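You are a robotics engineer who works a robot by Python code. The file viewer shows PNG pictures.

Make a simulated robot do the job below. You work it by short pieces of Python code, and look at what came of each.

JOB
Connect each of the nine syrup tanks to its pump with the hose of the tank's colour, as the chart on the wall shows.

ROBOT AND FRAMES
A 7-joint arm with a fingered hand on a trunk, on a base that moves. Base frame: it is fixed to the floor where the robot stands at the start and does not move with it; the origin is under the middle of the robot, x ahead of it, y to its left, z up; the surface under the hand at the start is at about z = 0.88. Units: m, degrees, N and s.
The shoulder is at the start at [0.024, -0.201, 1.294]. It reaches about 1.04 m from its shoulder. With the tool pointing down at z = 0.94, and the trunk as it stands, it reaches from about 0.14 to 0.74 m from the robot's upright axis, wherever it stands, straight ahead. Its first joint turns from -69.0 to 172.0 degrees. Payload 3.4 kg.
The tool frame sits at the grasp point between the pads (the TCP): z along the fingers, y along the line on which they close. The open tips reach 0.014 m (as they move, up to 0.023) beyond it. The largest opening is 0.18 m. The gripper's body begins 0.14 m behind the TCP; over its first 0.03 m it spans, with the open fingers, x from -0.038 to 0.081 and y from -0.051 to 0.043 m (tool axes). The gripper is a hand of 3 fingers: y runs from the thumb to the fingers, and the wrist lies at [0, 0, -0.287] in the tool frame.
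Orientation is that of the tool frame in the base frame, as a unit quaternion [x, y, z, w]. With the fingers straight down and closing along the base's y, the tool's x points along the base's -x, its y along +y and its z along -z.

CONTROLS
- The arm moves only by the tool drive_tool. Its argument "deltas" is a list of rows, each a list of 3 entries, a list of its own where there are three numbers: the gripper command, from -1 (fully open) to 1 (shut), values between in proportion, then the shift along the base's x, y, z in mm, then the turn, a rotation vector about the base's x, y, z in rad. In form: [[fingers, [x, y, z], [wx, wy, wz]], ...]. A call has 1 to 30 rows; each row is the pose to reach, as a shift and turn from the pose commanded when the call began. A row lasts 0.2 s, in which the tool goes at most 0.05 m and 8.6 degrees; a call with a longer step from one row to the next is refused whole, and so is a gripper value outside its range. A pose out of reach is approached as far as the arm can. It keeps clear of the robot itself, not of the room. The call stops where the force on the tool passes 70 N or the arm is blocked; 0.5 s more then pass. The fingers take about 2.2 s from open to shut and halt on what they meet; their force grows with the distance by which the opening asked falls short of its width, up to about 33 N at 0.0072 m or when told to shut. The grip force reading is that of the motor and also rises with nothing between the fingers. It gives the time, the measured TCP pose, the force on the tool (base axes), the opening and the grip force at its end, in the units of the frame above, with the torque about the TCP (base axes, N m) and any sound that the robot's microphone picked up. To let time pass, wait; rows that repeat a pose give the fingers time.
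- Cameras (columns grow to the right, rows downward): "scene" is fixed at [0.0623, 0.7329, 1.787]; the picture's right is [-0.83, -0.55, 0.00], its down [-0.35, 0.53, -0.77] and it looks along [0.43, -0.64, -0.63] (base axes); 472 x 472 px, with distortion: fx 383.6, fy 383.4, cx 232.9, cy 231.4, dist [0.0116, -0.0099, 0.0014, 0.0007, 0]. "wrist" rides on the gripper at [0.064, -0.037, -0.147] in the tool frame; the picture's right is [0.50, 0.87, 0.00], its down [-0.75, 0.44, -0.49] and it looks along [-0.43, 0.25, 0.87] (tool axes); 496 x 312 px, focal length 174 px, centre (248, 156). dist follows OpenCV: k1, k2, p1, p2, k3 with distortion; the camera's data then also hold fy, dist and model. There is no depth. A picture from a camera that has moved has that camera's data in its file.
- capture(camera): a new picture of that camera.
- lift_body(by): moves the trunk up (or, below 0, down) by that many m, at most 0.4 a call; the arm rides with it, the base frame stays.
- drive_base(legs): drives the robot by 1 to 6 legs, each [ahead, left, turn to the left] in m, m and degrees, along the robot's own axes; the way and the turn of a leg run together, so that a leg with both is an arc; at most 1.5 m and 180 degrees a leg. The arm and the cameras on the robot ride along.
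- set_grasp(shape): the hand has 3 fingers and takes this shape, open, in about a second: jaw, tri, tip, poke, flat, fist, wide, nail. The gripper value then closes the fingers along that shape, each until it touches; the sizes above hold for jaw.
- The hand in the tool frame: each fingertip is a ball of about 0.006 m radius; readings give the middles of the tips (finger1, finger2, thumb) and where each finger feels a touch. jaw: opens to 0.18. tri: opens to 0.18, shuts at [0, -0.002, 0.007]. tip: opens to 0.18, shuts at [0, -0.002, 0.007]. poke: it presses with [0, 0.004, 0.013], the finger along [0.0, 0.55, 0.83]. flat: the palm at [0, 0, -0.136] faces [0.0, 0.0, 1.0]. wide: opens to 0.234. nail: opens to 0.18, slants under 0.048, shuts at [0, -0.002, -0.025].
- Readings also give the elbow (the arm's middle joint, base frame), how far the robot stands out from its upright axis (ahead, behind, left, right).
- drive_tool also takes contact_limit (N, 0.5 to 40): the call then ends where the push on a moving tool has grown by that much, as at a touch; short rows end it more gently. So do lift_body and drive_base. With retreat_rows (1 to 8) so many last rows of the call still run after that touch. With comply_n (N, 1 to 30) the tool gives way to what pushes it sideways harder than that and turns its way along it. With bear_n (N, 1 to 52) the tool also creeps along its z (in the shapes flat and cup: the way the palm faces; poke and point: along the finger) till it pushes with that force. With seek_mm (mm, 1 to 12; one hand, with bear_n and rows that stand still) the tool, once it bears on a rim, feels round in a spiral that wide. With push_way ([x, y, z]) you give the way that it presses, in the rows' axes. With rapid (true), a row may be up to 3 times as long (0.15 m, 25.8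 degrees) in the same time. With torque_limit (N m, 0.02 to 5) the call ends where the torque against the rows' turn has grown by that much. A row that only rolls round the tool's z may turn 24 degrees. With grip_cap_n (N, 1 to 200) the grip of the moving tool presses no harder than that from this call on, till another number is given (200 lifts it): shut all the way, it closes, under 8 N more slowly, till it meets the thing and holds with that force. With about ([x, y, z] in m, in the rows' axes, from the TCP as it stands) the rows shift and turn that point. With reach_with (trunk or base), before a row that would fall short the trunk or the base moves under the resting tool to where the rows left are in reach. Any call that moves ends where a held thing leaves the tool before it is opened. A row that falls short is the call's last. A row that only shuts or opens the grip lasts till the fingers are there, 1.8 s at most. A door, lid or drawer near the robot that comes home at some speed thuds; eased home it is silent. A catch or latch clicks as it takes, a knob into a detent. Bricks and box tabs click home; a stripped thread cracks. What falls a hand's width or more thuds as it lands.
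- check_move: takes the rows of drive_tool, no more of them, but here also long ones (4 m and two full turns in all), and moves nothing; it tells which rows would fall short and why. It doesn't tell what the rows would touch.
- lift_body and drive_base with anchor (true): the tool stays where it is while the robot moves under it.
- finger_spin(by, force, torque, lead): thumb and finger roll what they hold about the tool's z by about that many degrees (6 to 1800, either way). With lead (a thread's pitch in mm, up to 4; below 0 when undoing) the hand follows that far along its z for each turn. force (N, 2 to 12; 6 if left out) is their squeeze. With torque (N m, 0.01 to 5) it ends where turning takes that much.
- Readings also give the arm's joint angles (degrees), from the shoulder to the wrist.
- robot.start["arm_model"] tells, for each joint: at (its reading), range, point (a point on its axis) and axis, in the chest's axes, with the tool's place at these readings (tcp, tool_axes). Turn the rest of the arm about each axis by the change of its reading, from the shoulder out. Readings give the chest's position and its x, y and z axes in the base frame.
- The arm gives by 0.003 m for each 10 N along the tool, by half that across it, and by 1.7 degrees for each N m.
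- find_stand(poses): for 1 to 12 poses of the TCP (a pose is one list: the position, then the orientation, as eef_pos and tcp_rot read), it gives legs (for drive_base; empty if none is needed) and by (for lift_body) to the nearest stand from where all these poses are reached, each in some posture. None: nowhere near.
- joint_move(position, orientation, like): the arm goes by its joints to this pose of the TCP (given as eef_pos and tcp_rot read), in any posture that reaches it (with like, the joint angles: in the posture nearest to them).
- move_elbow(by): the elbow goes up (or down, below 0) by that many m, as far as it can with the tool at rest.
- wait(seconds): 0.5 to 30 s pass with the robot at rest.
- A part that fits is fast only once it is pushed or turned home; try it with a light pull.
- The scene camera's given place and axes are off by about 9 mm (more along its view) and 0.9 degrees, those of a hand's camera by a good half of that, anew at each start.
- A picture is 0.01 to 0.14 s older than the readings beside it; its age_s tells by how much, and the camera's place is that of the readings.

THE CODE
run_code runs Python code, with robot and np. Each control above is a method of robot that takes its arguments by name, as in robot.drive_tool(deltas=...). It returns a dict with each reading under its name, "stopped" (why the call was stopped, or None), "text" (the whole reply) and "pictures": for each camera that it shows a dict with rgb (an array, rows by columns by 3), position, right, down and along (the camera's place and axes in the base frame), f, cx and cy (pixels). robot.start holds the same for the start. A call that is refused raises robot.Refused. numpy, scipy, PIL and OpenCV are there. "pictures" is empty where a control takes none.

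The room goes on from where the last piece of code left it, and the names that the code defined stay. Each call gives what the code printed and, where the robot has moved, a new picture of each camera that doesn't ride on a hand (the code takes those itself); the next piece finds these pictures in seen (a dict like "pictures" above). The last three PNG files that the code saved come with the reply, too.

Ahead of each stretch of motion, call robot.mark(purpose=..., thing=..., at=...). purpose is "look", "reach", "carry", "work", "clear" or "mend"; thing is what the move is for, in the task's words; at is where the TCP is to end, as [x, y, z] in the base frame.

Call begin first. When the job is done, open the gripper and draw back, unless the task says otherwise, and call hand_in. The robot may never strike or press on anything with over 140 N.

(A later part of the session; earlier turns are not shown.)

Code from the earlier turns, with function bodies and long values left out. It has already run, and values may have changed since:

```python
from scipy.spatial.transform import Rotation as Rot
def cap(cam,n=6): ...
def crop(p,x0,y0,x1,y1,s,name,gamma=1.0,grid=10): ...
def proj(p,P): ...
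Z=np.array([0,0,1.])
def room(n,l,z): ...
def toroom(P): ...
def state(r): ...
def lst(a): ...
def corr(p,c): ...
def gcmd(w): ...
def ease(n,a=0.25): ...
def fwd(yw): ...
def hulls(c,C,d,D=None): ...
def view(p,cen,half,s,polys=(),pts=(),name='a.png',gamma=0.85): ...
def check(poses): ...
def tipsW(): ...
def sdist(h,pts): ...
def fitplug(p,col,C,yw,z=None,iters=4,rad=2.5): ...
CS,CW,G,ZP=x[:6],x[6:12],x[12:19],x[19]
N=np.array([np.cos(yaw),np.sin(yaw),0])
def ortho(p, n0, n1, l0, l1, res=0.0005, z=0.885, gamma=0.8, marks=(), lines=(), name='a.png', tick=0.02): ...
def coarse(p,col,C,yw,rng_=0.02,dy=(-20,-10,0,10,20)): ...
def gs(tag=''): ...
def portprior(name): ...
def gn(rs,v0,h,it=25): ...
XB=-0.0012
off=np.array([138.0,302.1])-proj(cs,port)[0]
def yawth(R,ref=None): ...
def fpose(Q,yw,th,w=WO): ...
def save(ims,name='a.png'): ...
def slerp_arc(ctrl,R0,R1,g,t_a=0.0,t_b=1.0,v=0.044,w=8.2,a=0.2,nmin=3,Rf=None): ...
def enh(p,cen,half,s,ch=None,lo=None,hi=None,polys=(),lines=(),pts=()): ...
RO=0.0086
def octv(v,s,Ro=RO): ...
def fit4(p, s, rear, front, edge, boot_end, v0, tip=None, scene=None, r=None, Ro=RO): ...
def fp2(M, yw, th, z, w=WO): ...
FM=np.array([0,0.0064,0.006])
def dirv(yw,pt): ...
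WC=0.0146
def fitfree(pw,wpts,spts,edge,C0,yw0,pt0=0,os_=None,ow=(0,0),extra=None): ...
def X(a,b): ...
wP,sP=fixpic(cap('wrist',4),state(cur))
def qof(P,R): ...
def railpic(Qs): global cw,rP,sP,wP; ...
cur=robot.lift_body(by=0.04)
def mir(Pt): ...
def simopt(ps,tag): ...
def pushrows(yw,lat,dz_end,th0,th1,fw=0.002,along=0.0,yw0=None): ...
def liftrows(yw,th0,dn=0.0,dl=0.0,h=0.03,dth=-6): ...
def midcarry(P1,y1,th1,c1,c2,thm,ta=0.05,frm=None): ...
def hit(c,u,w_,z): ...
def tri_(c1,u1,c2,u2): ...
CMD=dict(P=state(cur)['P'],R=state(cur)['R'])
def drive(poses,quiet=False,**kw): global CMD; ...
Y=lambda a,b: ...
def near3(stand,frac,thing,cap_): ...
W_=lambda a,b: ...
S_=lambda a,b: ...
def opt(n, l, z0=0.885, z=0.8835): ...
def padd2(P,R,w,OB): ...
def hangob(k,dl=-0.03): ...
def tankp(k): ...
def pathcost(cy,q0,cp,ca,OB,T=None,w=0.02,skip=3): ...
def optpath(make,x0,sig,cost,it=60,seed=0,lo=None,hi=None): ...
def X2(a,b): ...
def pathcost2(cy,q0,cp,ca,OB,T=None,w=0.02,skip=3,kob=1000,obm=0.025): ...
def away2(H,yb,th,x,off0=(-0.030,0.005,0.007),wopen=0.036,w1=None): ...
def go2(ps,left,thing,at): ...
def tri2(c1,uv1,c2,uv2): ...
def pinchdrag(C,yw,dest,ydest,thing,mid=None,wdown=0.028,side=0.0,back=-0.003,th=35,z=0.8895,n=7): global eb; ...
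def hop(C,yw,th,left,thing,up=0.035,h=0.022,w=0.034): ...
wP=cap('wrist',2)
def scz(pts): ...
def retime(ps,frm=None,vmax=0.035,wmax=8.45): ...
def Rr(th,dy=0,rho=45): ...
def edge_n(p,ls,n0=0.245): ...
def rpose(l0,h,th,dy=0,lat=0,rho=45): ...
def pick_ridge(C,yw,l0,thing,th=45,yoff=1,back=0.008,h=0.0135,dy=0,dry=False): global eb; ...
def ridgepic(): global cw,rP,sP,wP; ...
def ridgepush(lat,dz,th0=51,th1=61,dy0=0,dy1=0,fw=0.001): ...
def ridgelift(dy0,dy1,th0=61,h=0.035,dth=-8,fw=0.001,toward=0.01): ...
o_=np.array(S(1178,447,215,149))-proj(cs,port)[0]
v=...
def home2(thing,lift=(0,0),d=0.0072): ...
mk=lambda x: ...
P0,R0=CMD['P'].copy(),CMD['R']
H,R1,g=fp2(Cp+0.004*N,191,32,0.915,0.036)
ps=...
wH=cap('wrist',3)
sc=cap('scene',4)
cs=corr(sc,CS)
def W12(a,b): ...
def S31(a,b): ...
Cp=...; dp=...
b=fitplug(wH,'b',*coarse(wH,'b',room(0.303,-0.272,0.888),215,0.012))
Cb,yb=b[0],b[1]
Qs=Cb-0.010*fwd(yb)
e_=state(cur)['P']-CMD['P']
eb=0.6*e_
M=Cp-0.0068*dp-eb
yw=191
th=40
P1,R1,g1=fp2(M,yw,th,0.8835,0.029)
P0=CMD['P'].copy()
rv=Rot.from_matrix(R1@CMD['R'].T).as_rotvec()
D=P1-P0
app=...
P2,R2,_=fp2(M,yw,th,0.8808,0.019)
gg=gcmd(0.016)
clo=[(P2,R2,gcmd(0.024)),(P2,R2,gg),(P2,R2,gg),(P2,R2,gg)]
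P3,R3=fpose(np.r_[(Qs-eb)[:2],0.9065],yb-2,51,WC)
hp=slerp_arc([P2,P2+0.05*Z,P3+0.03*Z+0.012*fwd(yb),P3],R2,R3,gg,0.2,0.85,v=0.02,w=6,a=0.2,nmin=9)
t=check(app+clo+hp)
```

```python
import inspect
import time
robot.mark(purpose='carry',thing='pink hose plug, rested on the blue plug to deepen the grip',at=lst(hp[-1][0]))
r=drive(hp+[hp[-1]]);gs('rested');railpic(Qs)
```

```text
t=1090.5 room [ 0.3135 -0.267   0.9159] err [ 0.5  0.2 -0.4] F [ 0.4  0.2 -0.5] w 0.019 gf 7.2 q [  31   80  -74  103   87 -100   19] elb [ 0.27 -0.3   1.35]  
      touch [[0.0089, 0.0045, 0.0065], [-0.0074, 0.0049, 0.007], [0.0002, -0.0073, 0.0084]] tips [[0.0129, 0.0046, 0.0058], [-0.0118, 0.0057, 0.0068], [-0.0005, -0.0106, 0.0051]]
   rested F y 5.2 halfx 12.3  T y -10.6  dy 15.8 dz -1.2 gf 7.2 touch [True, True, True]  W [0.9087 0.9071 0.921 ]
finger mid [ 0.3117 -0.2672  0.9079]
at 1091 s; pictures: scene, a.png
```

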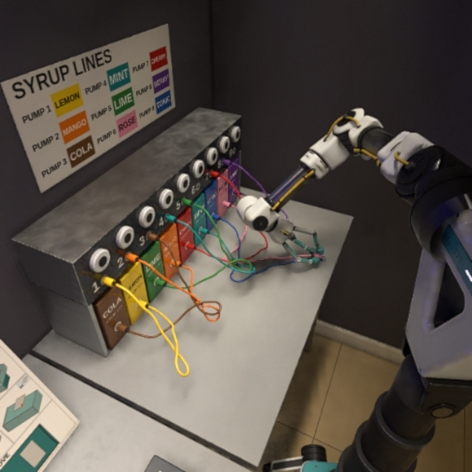

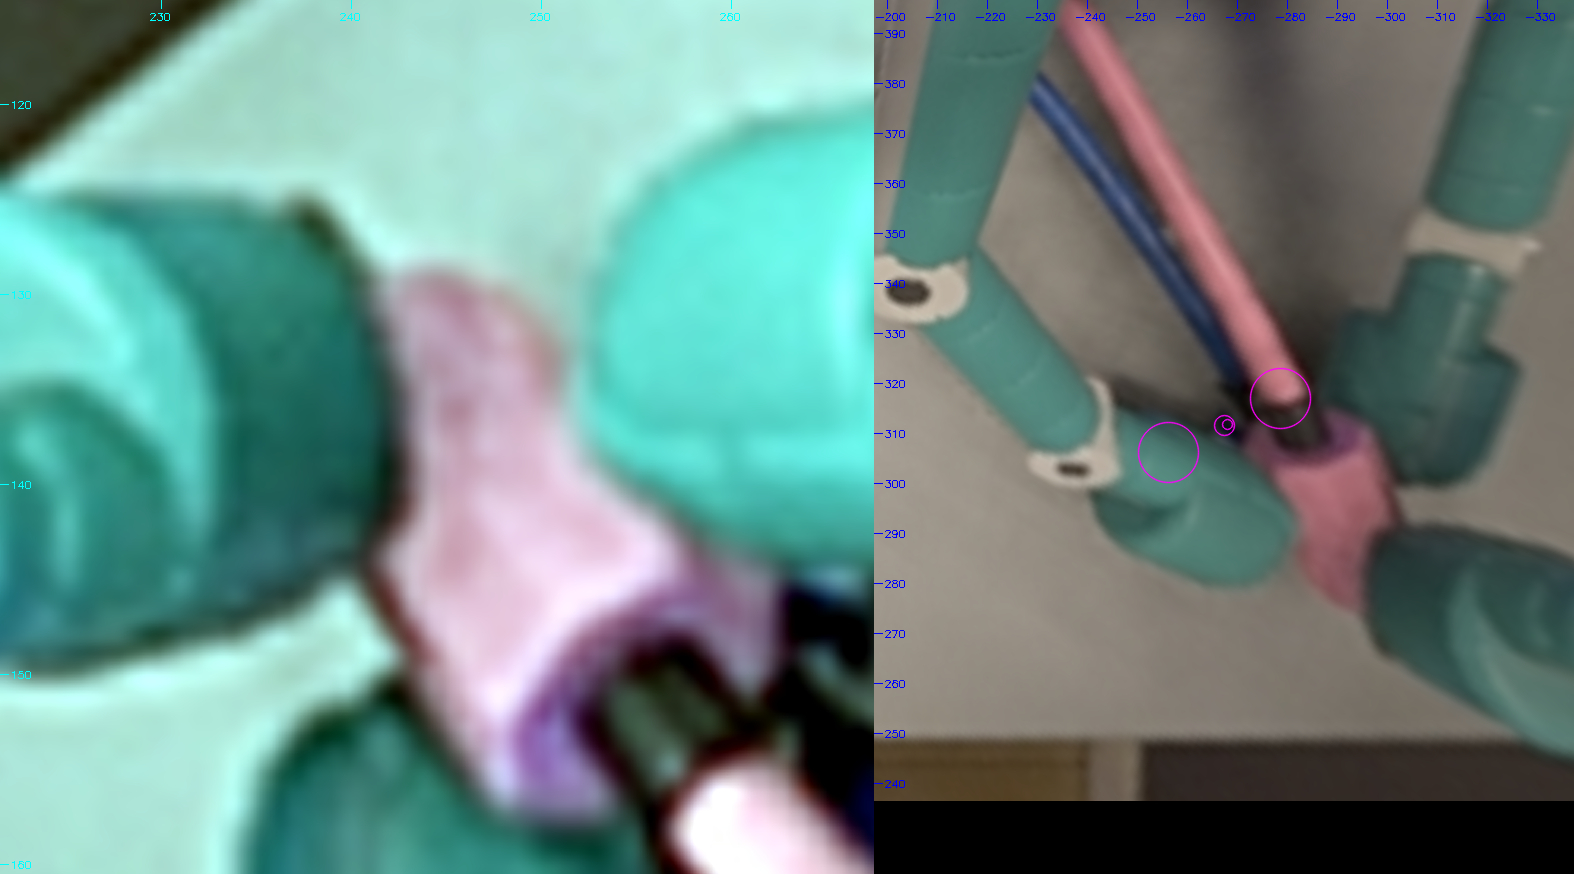

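```python
T=tipsW();m=toroom(T[:2].mean(0));print(toroom(T).round(4))
q=dict(wP);q['rgb']=255*(wP['rgb']/255)**0.5
o=ortho(q,0.27,0.40,-0.31,-0.21,res=0.00015,z=0.888,marks=[(Qs,0.001),(Cb,0.002)]+[(t,0.006) for t in T[:2]],name=None,tick=0.01)
save([o,enh(q,(265,155),26,16)],'a.png')
```

```text
[[ 0.3063 -0.2561  0.9087]
 [ 0.3172 -0.2783  0.9071]
 [ 0.3042 -0.2722  0.921 ]]
at 1091 s; pictures: a.png
```

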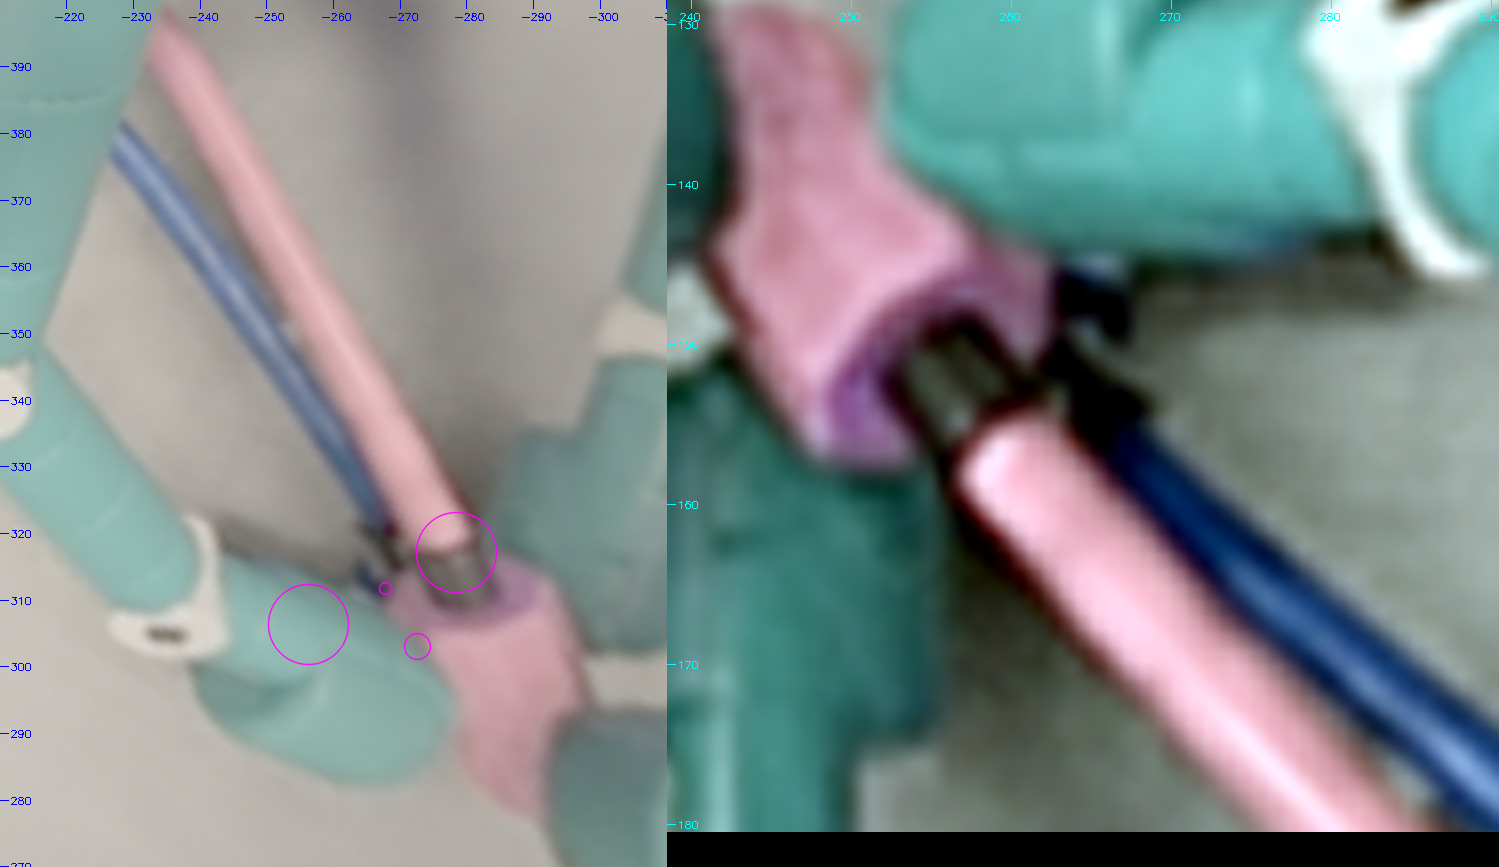

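```python
sc=cap('scene',3);cs=corr(sc,CS)
Cb2=room(0.304,-0.279,0.888);d2=dirv(215,0)
print(off,o_)
c_=proj(cs,Cb2)[0];print(c_)
q=dict(sc);q['rgb']=255*(sc['rgb']/255)**0.6
tp=[proj(cs,t)[0] for t in tipsW()];print(tp)
save([enh(q,c_,22,20),enh(q,c_,22,20,polys=[h for h in hulls(cs,Cb2,d2)],pts=tp)],'a.png')
```

```text
[ 0.1736 -0.0627] [-1.0836  0.2405]
[318.2614 258.0004]
[array([316.5817, 257.5445]), array([315.2121, 252.846 ]), array([319.0469, 252.0734])]
at 1094 s; pictures: a.png
```

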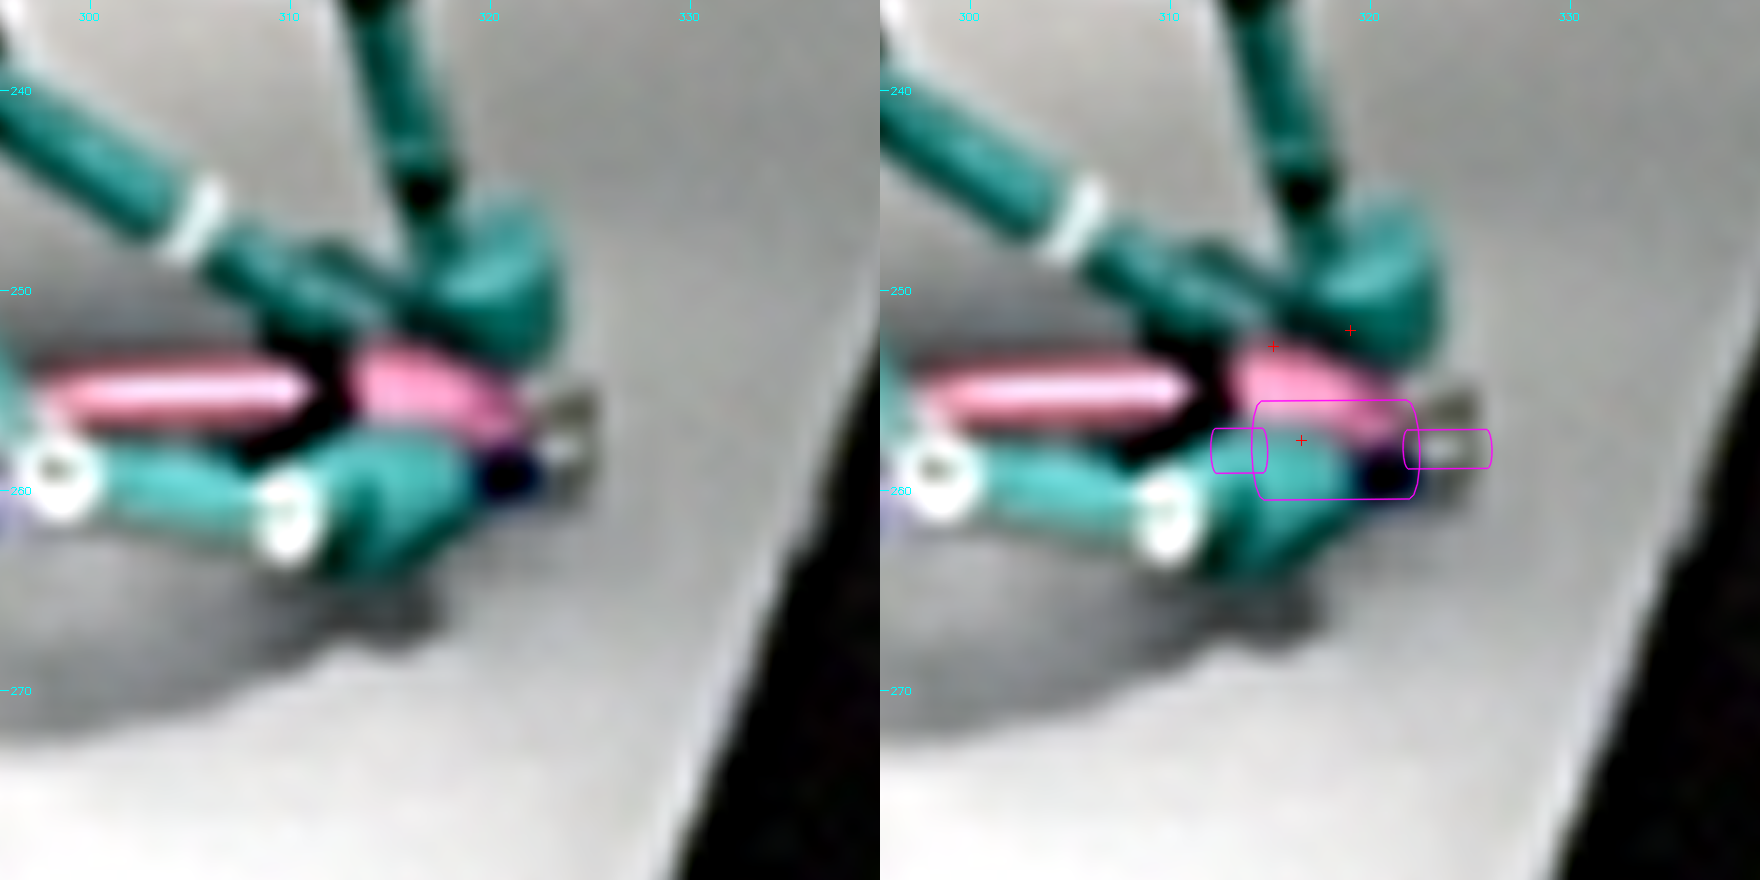

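```python
print(XB,RO,v)
q=dict(wP);q['rgb']=255*(wP['rgb']/255)**0.6
q2=dict(sc);q2['rgb']=255*(sc['rgb']/255)**0.7
save([enh(q,(255,145),21,22),enh(q2,(318,257),11,42)],'a.png')
```

```text
-0.0012 0.0086 [ -0.0018  -0.004    0.0097  87.8028  -4.8254 -47.2693]
at 1094 s; pictures: a.png
```

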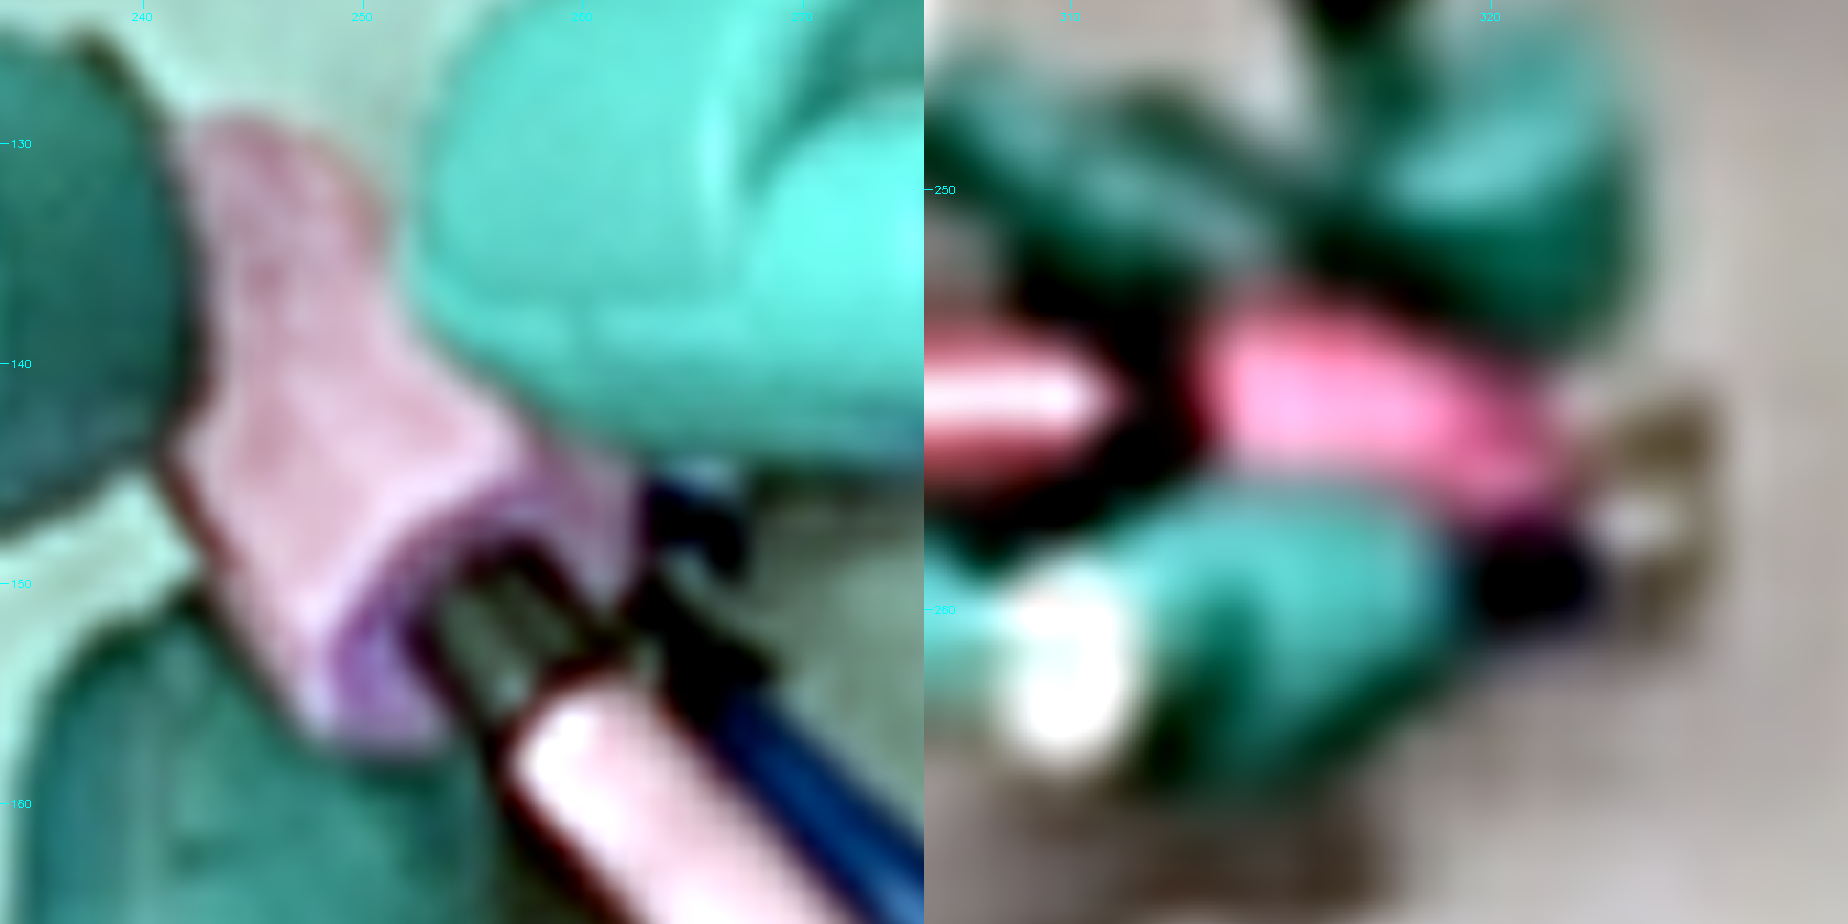

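```python
Xw=lambda a,b:(234+a/22-0.5,124+b/22-0.5);Xs=lambda a,b:(307+(a-924)/42-0.5,246+b/42-0.5)
ed=[Xw(*p) for p in[(165,455),(230,600),(300,730),(350,762),(420,765),(642,480),(640,570),(240,116),(320,140),(385,215)]]
cw=corr(wP,CW);tips=tipsW()+sP['R']@np.array([XB,0,0])
def rs(x):
    C,d=x[:3],dirv(x[3],x[4]);os_=x[5:7];Cb_=np.r_[x[7:9],0.888];db=dirv(x[9],0);out=[]
    out+=list(sdist(hulls(cw,C,d)[0],np.array(ed))/0.5)
    out+=list((proj(cw,C-0.0204*d)[0]-Xw(570,715))/0.7)
    out+=list((proj(cs,C+0.019*d)[0]+os_-Xs(1655,440))/0.4)+list((proj(cs,C-0.0164*d)[0]+os_-Xs(1160,400))/0.4)
    out+=list((os_-off)/1.0)
    sd=np.cross(d,Z);sd/=np.linalg.norm(sd);T=tips-C
    out+=[(T[:2]@sd).mean()/0.001,(np.linalg.norm(np.cross(T[2],d))-0.0135)/0.001]
    out+=list((proj(cs,Cb_+0.019*db)[0]+os_-Xs(1650,590))/0.4)
    out+=list((proj(cw,Cb_-0.0204*db)[0]-Xw(740,700))/0.7)
    out+=[(x[9]-215)/5]
    return np.array(out)
x,res,S_=gn(rs,np.r_[room(0.306,-0.271,0.906),215,0,0,0,Cb2[:2],215],[5e-4]*3+[1,1,0.2,0.2,5e-4,5e-4,1],it=25)
Cp,dp=x[:3],dirv(x[3],x[4]);Cb3=np.r_[x[7:9],0.888];db=dirv(x[9],0)
print(toroom(Cp).round(4),x[3:7].round(1),toroom(Cb3).round(4),x[9].round(1));print(res.round(1));print(np.sqrt(np.diag(S_)).round(4))
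sd=fwd(215-90)
print('blue rel pink: lat',(Cb3-Cp)@sd*1e3,'along',(Cb3-Cp)@fwd(215)*1e3,' rel finger mid',(Cb3-tips[:2].mean(0))@sd*1e3,(Cb3-tips[:2].mean(0))@fwd(215)*1e3)
save([enh(q,(255,145),21,22,polys=hulls(cw,Cp,dp)+hulls(cw,Cb3,db)),enh(q2,(318,257),11,42,polys=[h+x[5:7] for h in hulls(cs,Cp,dp)+hulls(cs,Cb3,db)])],'a.png')
```

```text
[ 0.3084 -0.2691  0.9085] [213.3  -3.6   0.4   0.5] [ 0.3036 -0.2743  0.888 ] 213.8
[-2.   0.6  2.   1.5  1.4  2.3  0.7  1.8 -0.2 -1.1 -0.1  1.8 -2.  -0.4  1.2  0.5  0.3  0.5 -0.9 -0.5  0.7 -0.3  0.4  0.2 -0.2]
[0.0004 0.0008 0.0009 1.7183 2.8622 0.2683 0.2761 0.0008 0.0011 2.9501]
blue rel pink: lat -2.529441311741303 along 6.641930063970307  rel finger mid -1.509382526438281 10.420419984729575
at 1094 s; pictures: a.png
```

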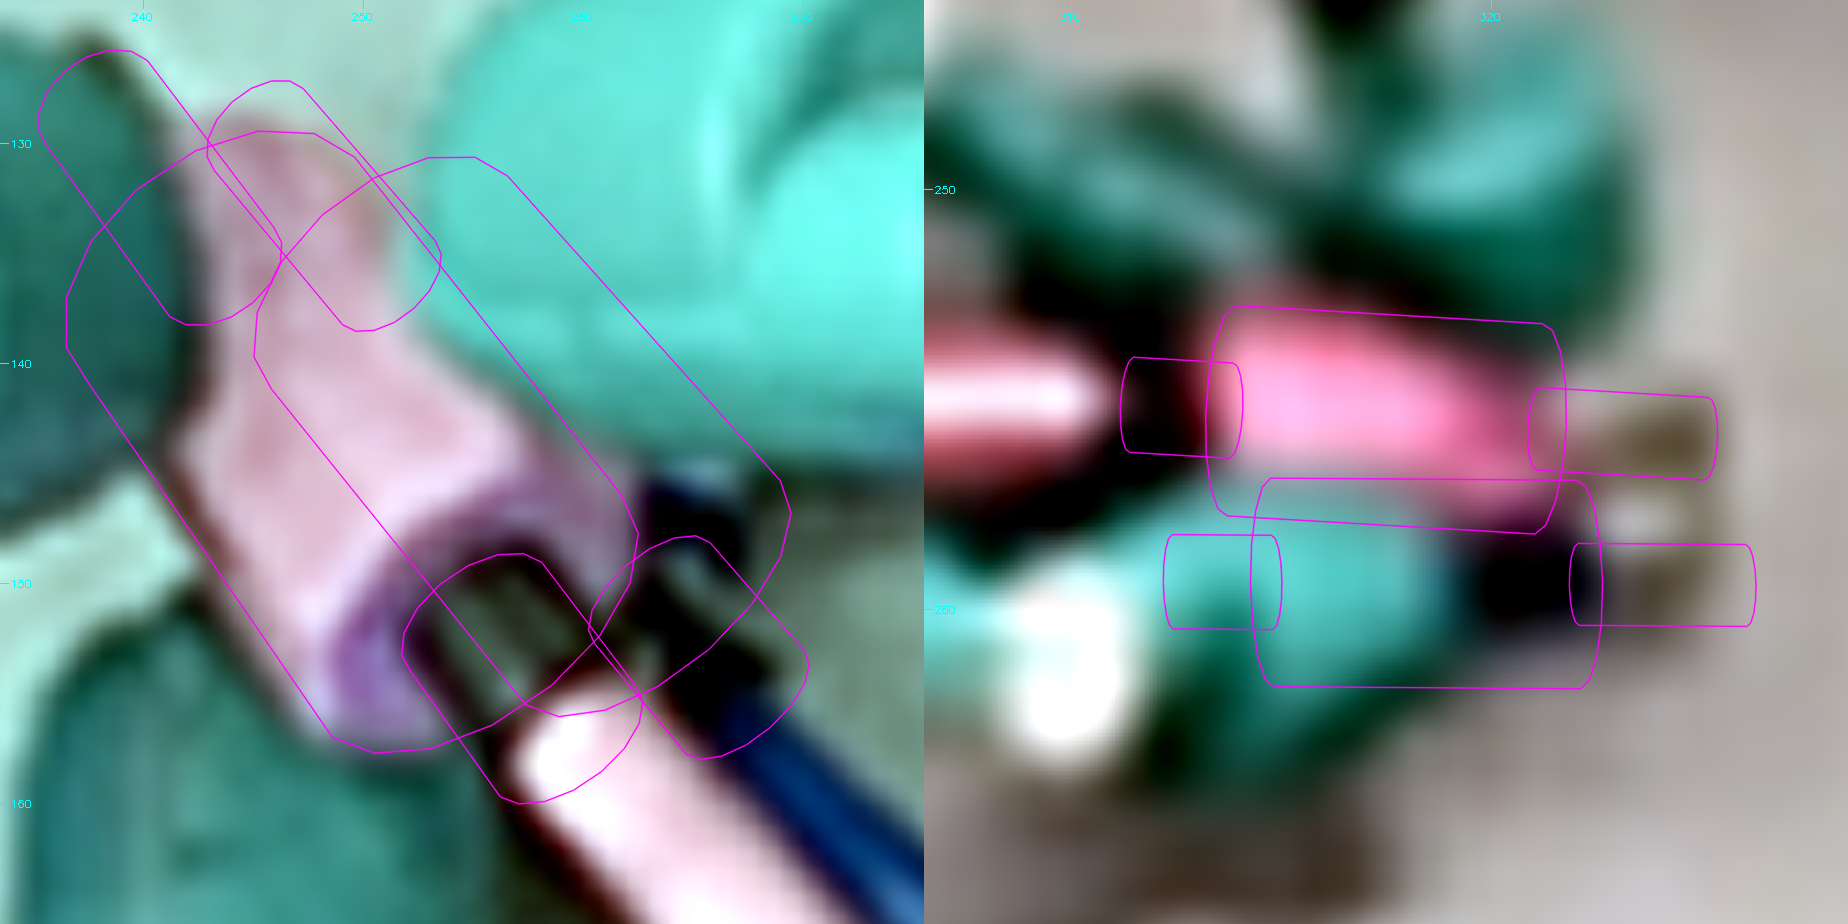

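```python
y_,t_=yawth(CMD['R'],215);print(y_,t_)
ps=pushrows(214.2,-0.0033,-0.017,51,61,yw0=y_)
print(check(ps).split('\nfingertips')[0][:200])
robot.mark(purpose='work',thing='pink hose plug, seated deeper between the fingers',at=lst(ps[-1][0]))
r=drive(ps,grip_cap_n=3,contact_limit=14);gs('pushed');railpic(Qs)
```

```text
214.890464214898 51.00000000000001
every row is in reach
t=1098.5 room [ 0.3162 -0.2714  0.9037] err [ 0.1 -0.6  1.7] F [ 0.2 -0.9  5.3] w 0.0223 gf 3.1 q [  32   71  -75   90   88 -110   16] elb [ 0.3  -0.28  1.29] STOP stopped in row 7: the held thing left the tool; the commanded pose is now t 
      touch [[0.0084, 0.0053, 0.0055], [-0.0093, 0.0081, 0.0111], [0.0001, -0.0156, 0.009]] tips [[0.0121, 0.0058, 0.0062], [-0.0126, 0.0049, 0.0057], [0.0003, -0.0195, 0.0066]]
   pushed F y 5.3 halfx 12.3  T y -19.5  dy 24.9 dz 0.6 gf 3.1 touch [True, True, True]  W [0.8956 0.8967 0.9178]
finger mid [ 0.3138 -0.2728  0.8962]
at 1099 s; pictures: scene, a.png
```

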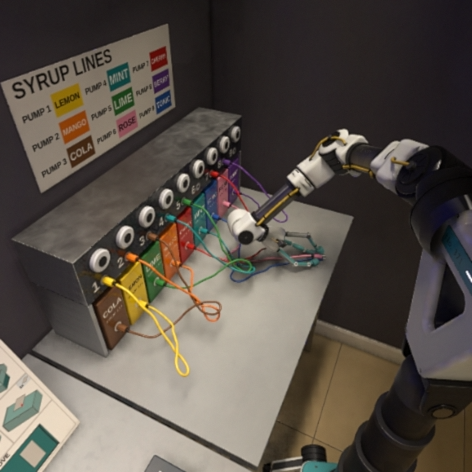

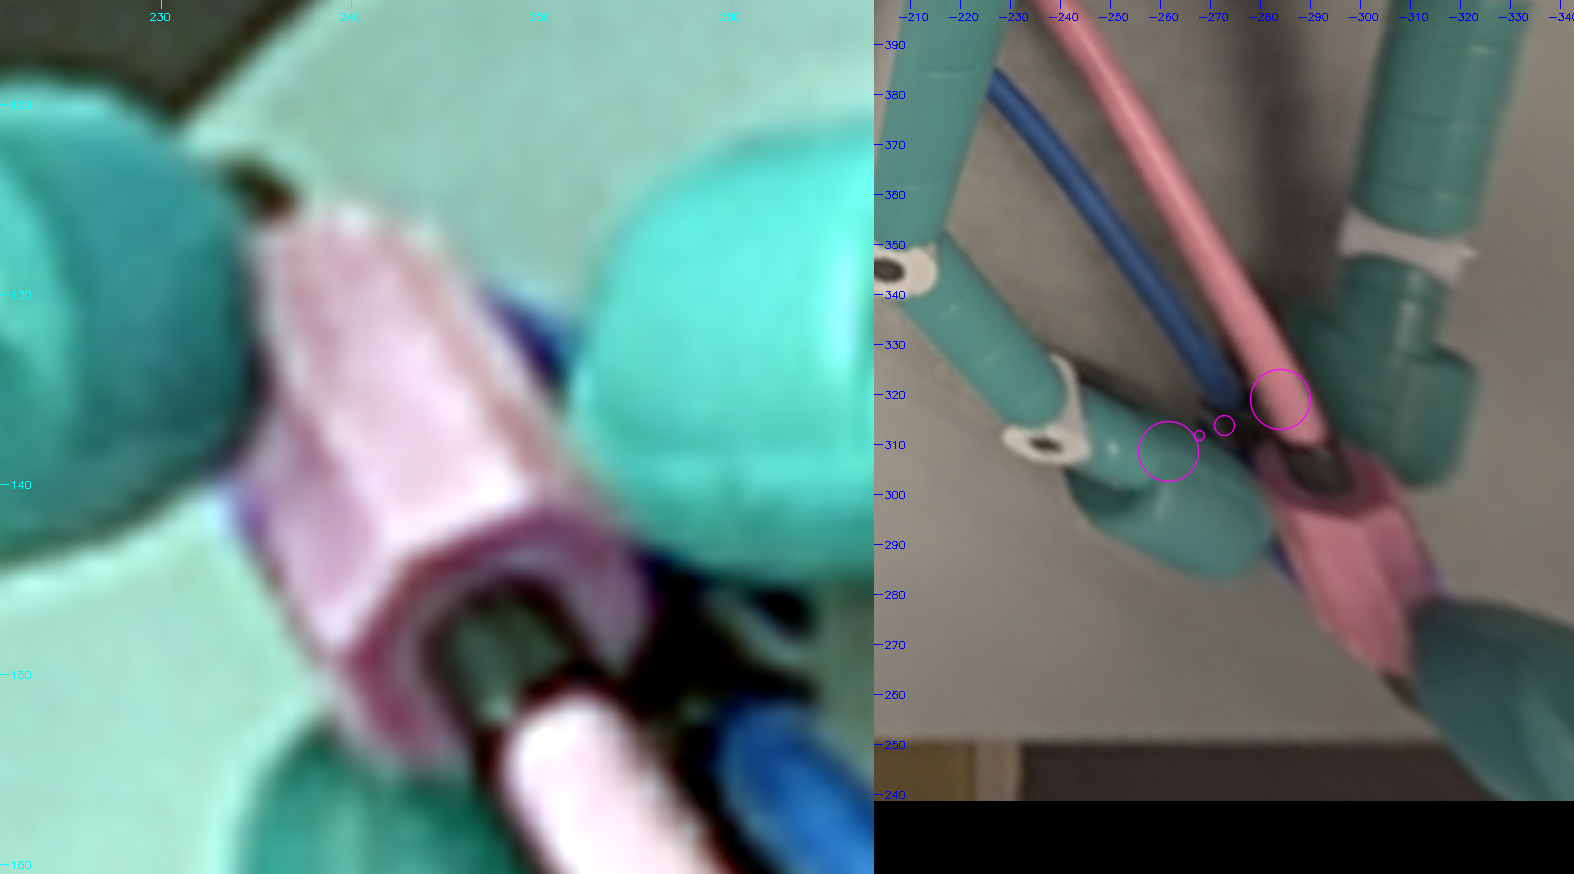

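```python
sc=cap('scene',3);cs=corr(sc,CS);o_=np.array([0.4,0.5])
q2=dict(sc);q2['rgb']=255*(sc['rgb']/255)**0.7;q=dict(wP);q['rgb']=255*(wP['rgb']/255)**0.6
vv=fit4(wP,sP,{0:X(345,665),1:X(410,560),2:X(535,508)},{},[X(215,490),X(280,590),X(350,740),X(400,775),X(655,600),X(440,245),X(500,340),X(350,200),X(560,420)],X(575,715),np.array([0,-0.008,0.008,60,0,0]))
C_,d_,Vr,Vf=octv(vv,sP)
save([enh(q,(245,138),23,19,polys=[proj(cw,Vr),proj(cw,Vf)]),enh(q2,(318,257),12,36,polys=[h+o_ for h in hulls(cs,C_,d_)])],'a.png');print(toroom(C_).round(4))
```

```text
v [  0.0007  -0.0055   0.0061  59.977    2.0611 -42.5028] sd [0.5 0.4 1.3 1.7 1.  2.1] 
res [-0.4 -0.3  0.4  0.2  0.4  0.1  0.7 -0.4  1.2  2.6  1.3  0.2 -0.3  1.8  0.4 -0.7  2.8 -2.  -0.4  0.1  0.3]
along [-5.2 -6.1  7.4] above [-9.9 -8.8 11.8] side [ 10.4 -14.3  -1.9] tip px [233.6 125.2] dir [-0.92  -0.39   0.032] tip rel [-417.    82.3 -214.8]
[ 0.3086 -0.2734  0.9059]
at 1099 s; pictures: a.png
```

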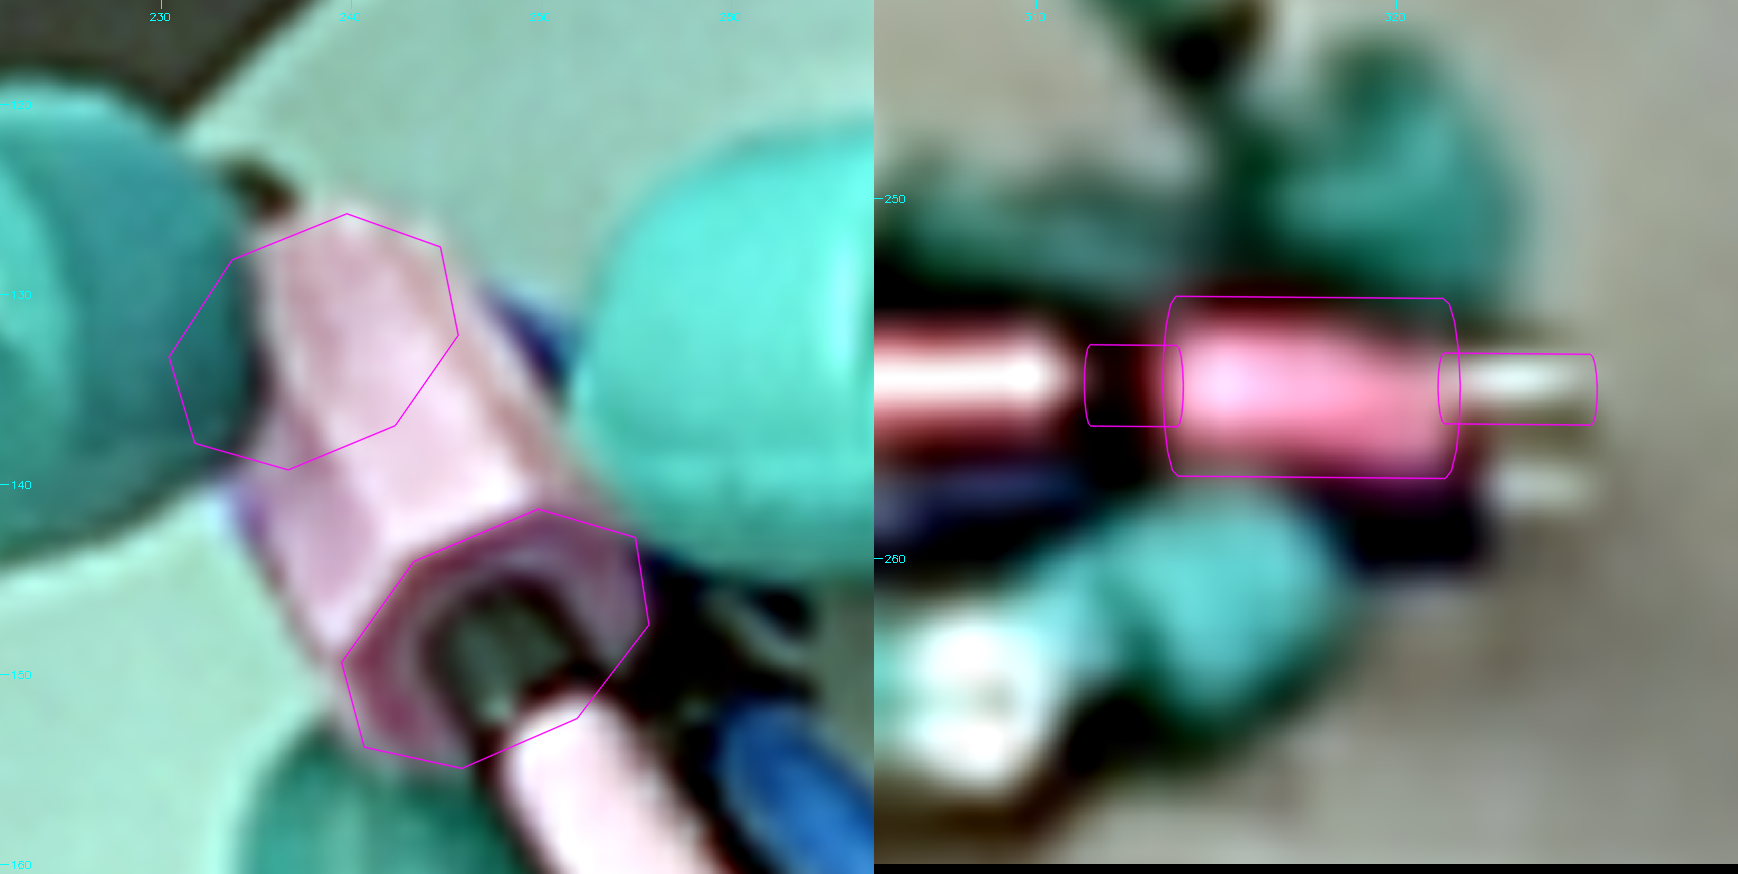

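```python
y_,t_=yawth(CMD['R'],215);print(y_,t_,toroom(CMD['P']).round(4))
ps=liftrows(y_,t_,0,0,h=0.035,dth=-8)
print(check(ps).split('\nfingertips')[0][:200])
robot.mark(purpose='carry',thing='pink hose plug',at=lst(ps[-1][0]))
r=drive(ps,grip_cap_n=7);gs('lifted');railpic(Qs)
```

```text
214.19999999999996 61.0 [ 0.3161 -0.2707  0.902 ]
every row is in reach
t=1100.2 room [ 0.314  -0.2715  0.9372] err [-1.  -0.3  0. ] F [-0.1 -0.7 -0.5] w 0.0197 gf 6.6 q [  32   81  -72  103   89 -104   20] elb [ 0.27 -0.3   1.35]  
      touch [[0.0068, 0.0024, 0.0047], [-0.0065, 0.002, 0.0051], [0.0002, -0.0117, 0.0073]] tips [[0.0099, 0.0061, 0.0062], [-0.0099, 0.005, 0.0056], [-0.0002, -0.0163, 0.0058]]
   lifted F y 5.6 halfx 9.9  T y -16.3  dy 21.8 dz -0.1 gf 6.6 touch [True, True, True]  W [0.9286 0.9299 0.9469]
finger mid [ 0.3127 -0.2722  0.9292]
at 1100 s; pictures: scene, a.png
```

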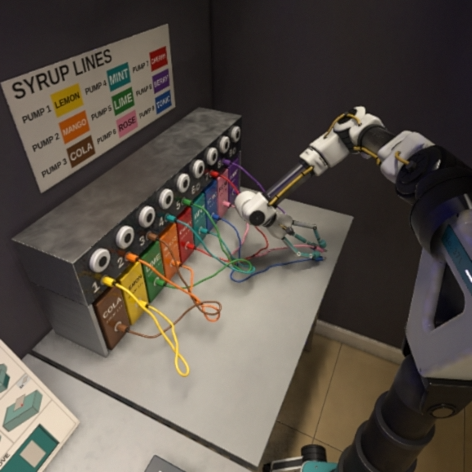

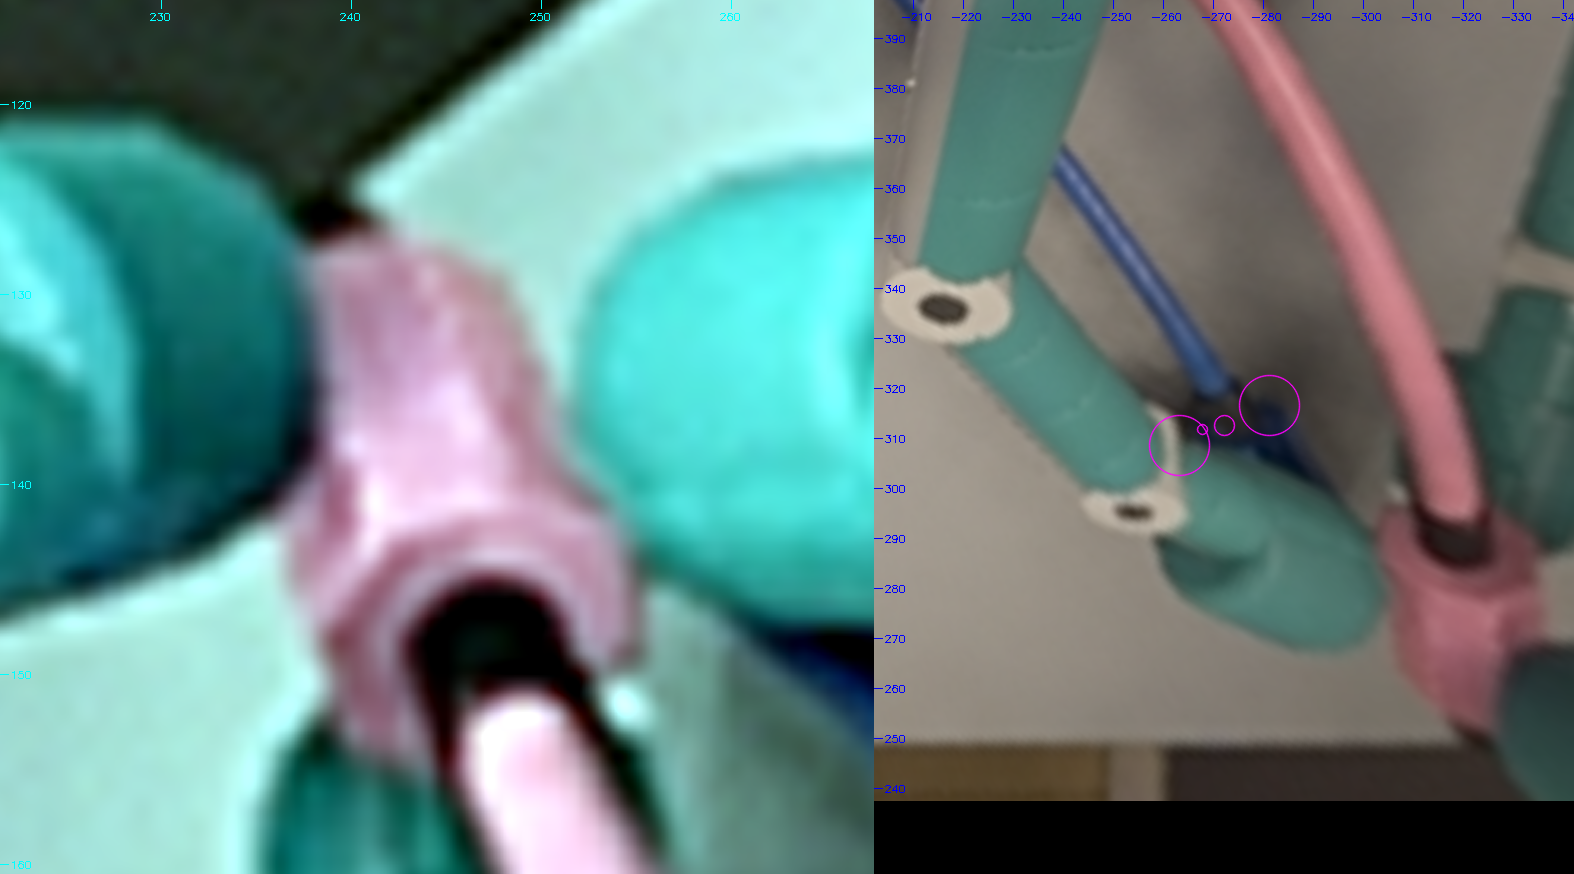

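```python
sc=cap('scene',3);cs=corr(sc,CS)
port=portprior(6)+room(0,-0.002,-0.0005)
v=fit4(wP,sP,{0:X(325,645),1:X(395,555),2:X(520,500)},{},[X(278,520),X(300,600),X(335,725),X(400,775),X(645,640),X(630,530),X(500,270),X(540,380),X(390,235),X(570,470)],X(520,715),np.array([0,-0.004,0.008,70,0,0]))
C_,d_,Vr,Vf=octv(v,sP)
q=dict(wP);q['rgb']=255*(wP['rgb']/255)**0.6;q2=dict(sc);q2['rgb']=255*(sc['rgb']/255)**0.7
save([enh(q,(245,138),23,19,polys=[proj(cw,Vr),proj(cw,Vf)]),enh(q2,(262,225),75,6)],'a.png')
save([view(q,(248,156),156,3,(),(),None,1.0)],'b.png')
```

```text
v [ -0.0003  -0.0038   0.0086  69.9176   2.6307 -43.0485] sd [0.6 0.3 1.4 1.2 1.1 1.9] 
res [-0.5  0.2 -0.6 -0.7 -0.2  0.6 -0.9 -0.1  1.1  2.3  0.2  1.8  1.1 -0.4  0.3 -2.   0.5  2.4 -0.6  0.2  0.1  1. ]
along [-5.2 -6.3  1.6] above [-8.4 -7.2 12.7] side [  9.3 -10.5  -1.2] tip px [238.2 127. ] dir [-0.888 -0.363 -0.283] tip rel [-420.3  -98.1 -193.1]
at 1100 s; pictures: a.png, b.png
```

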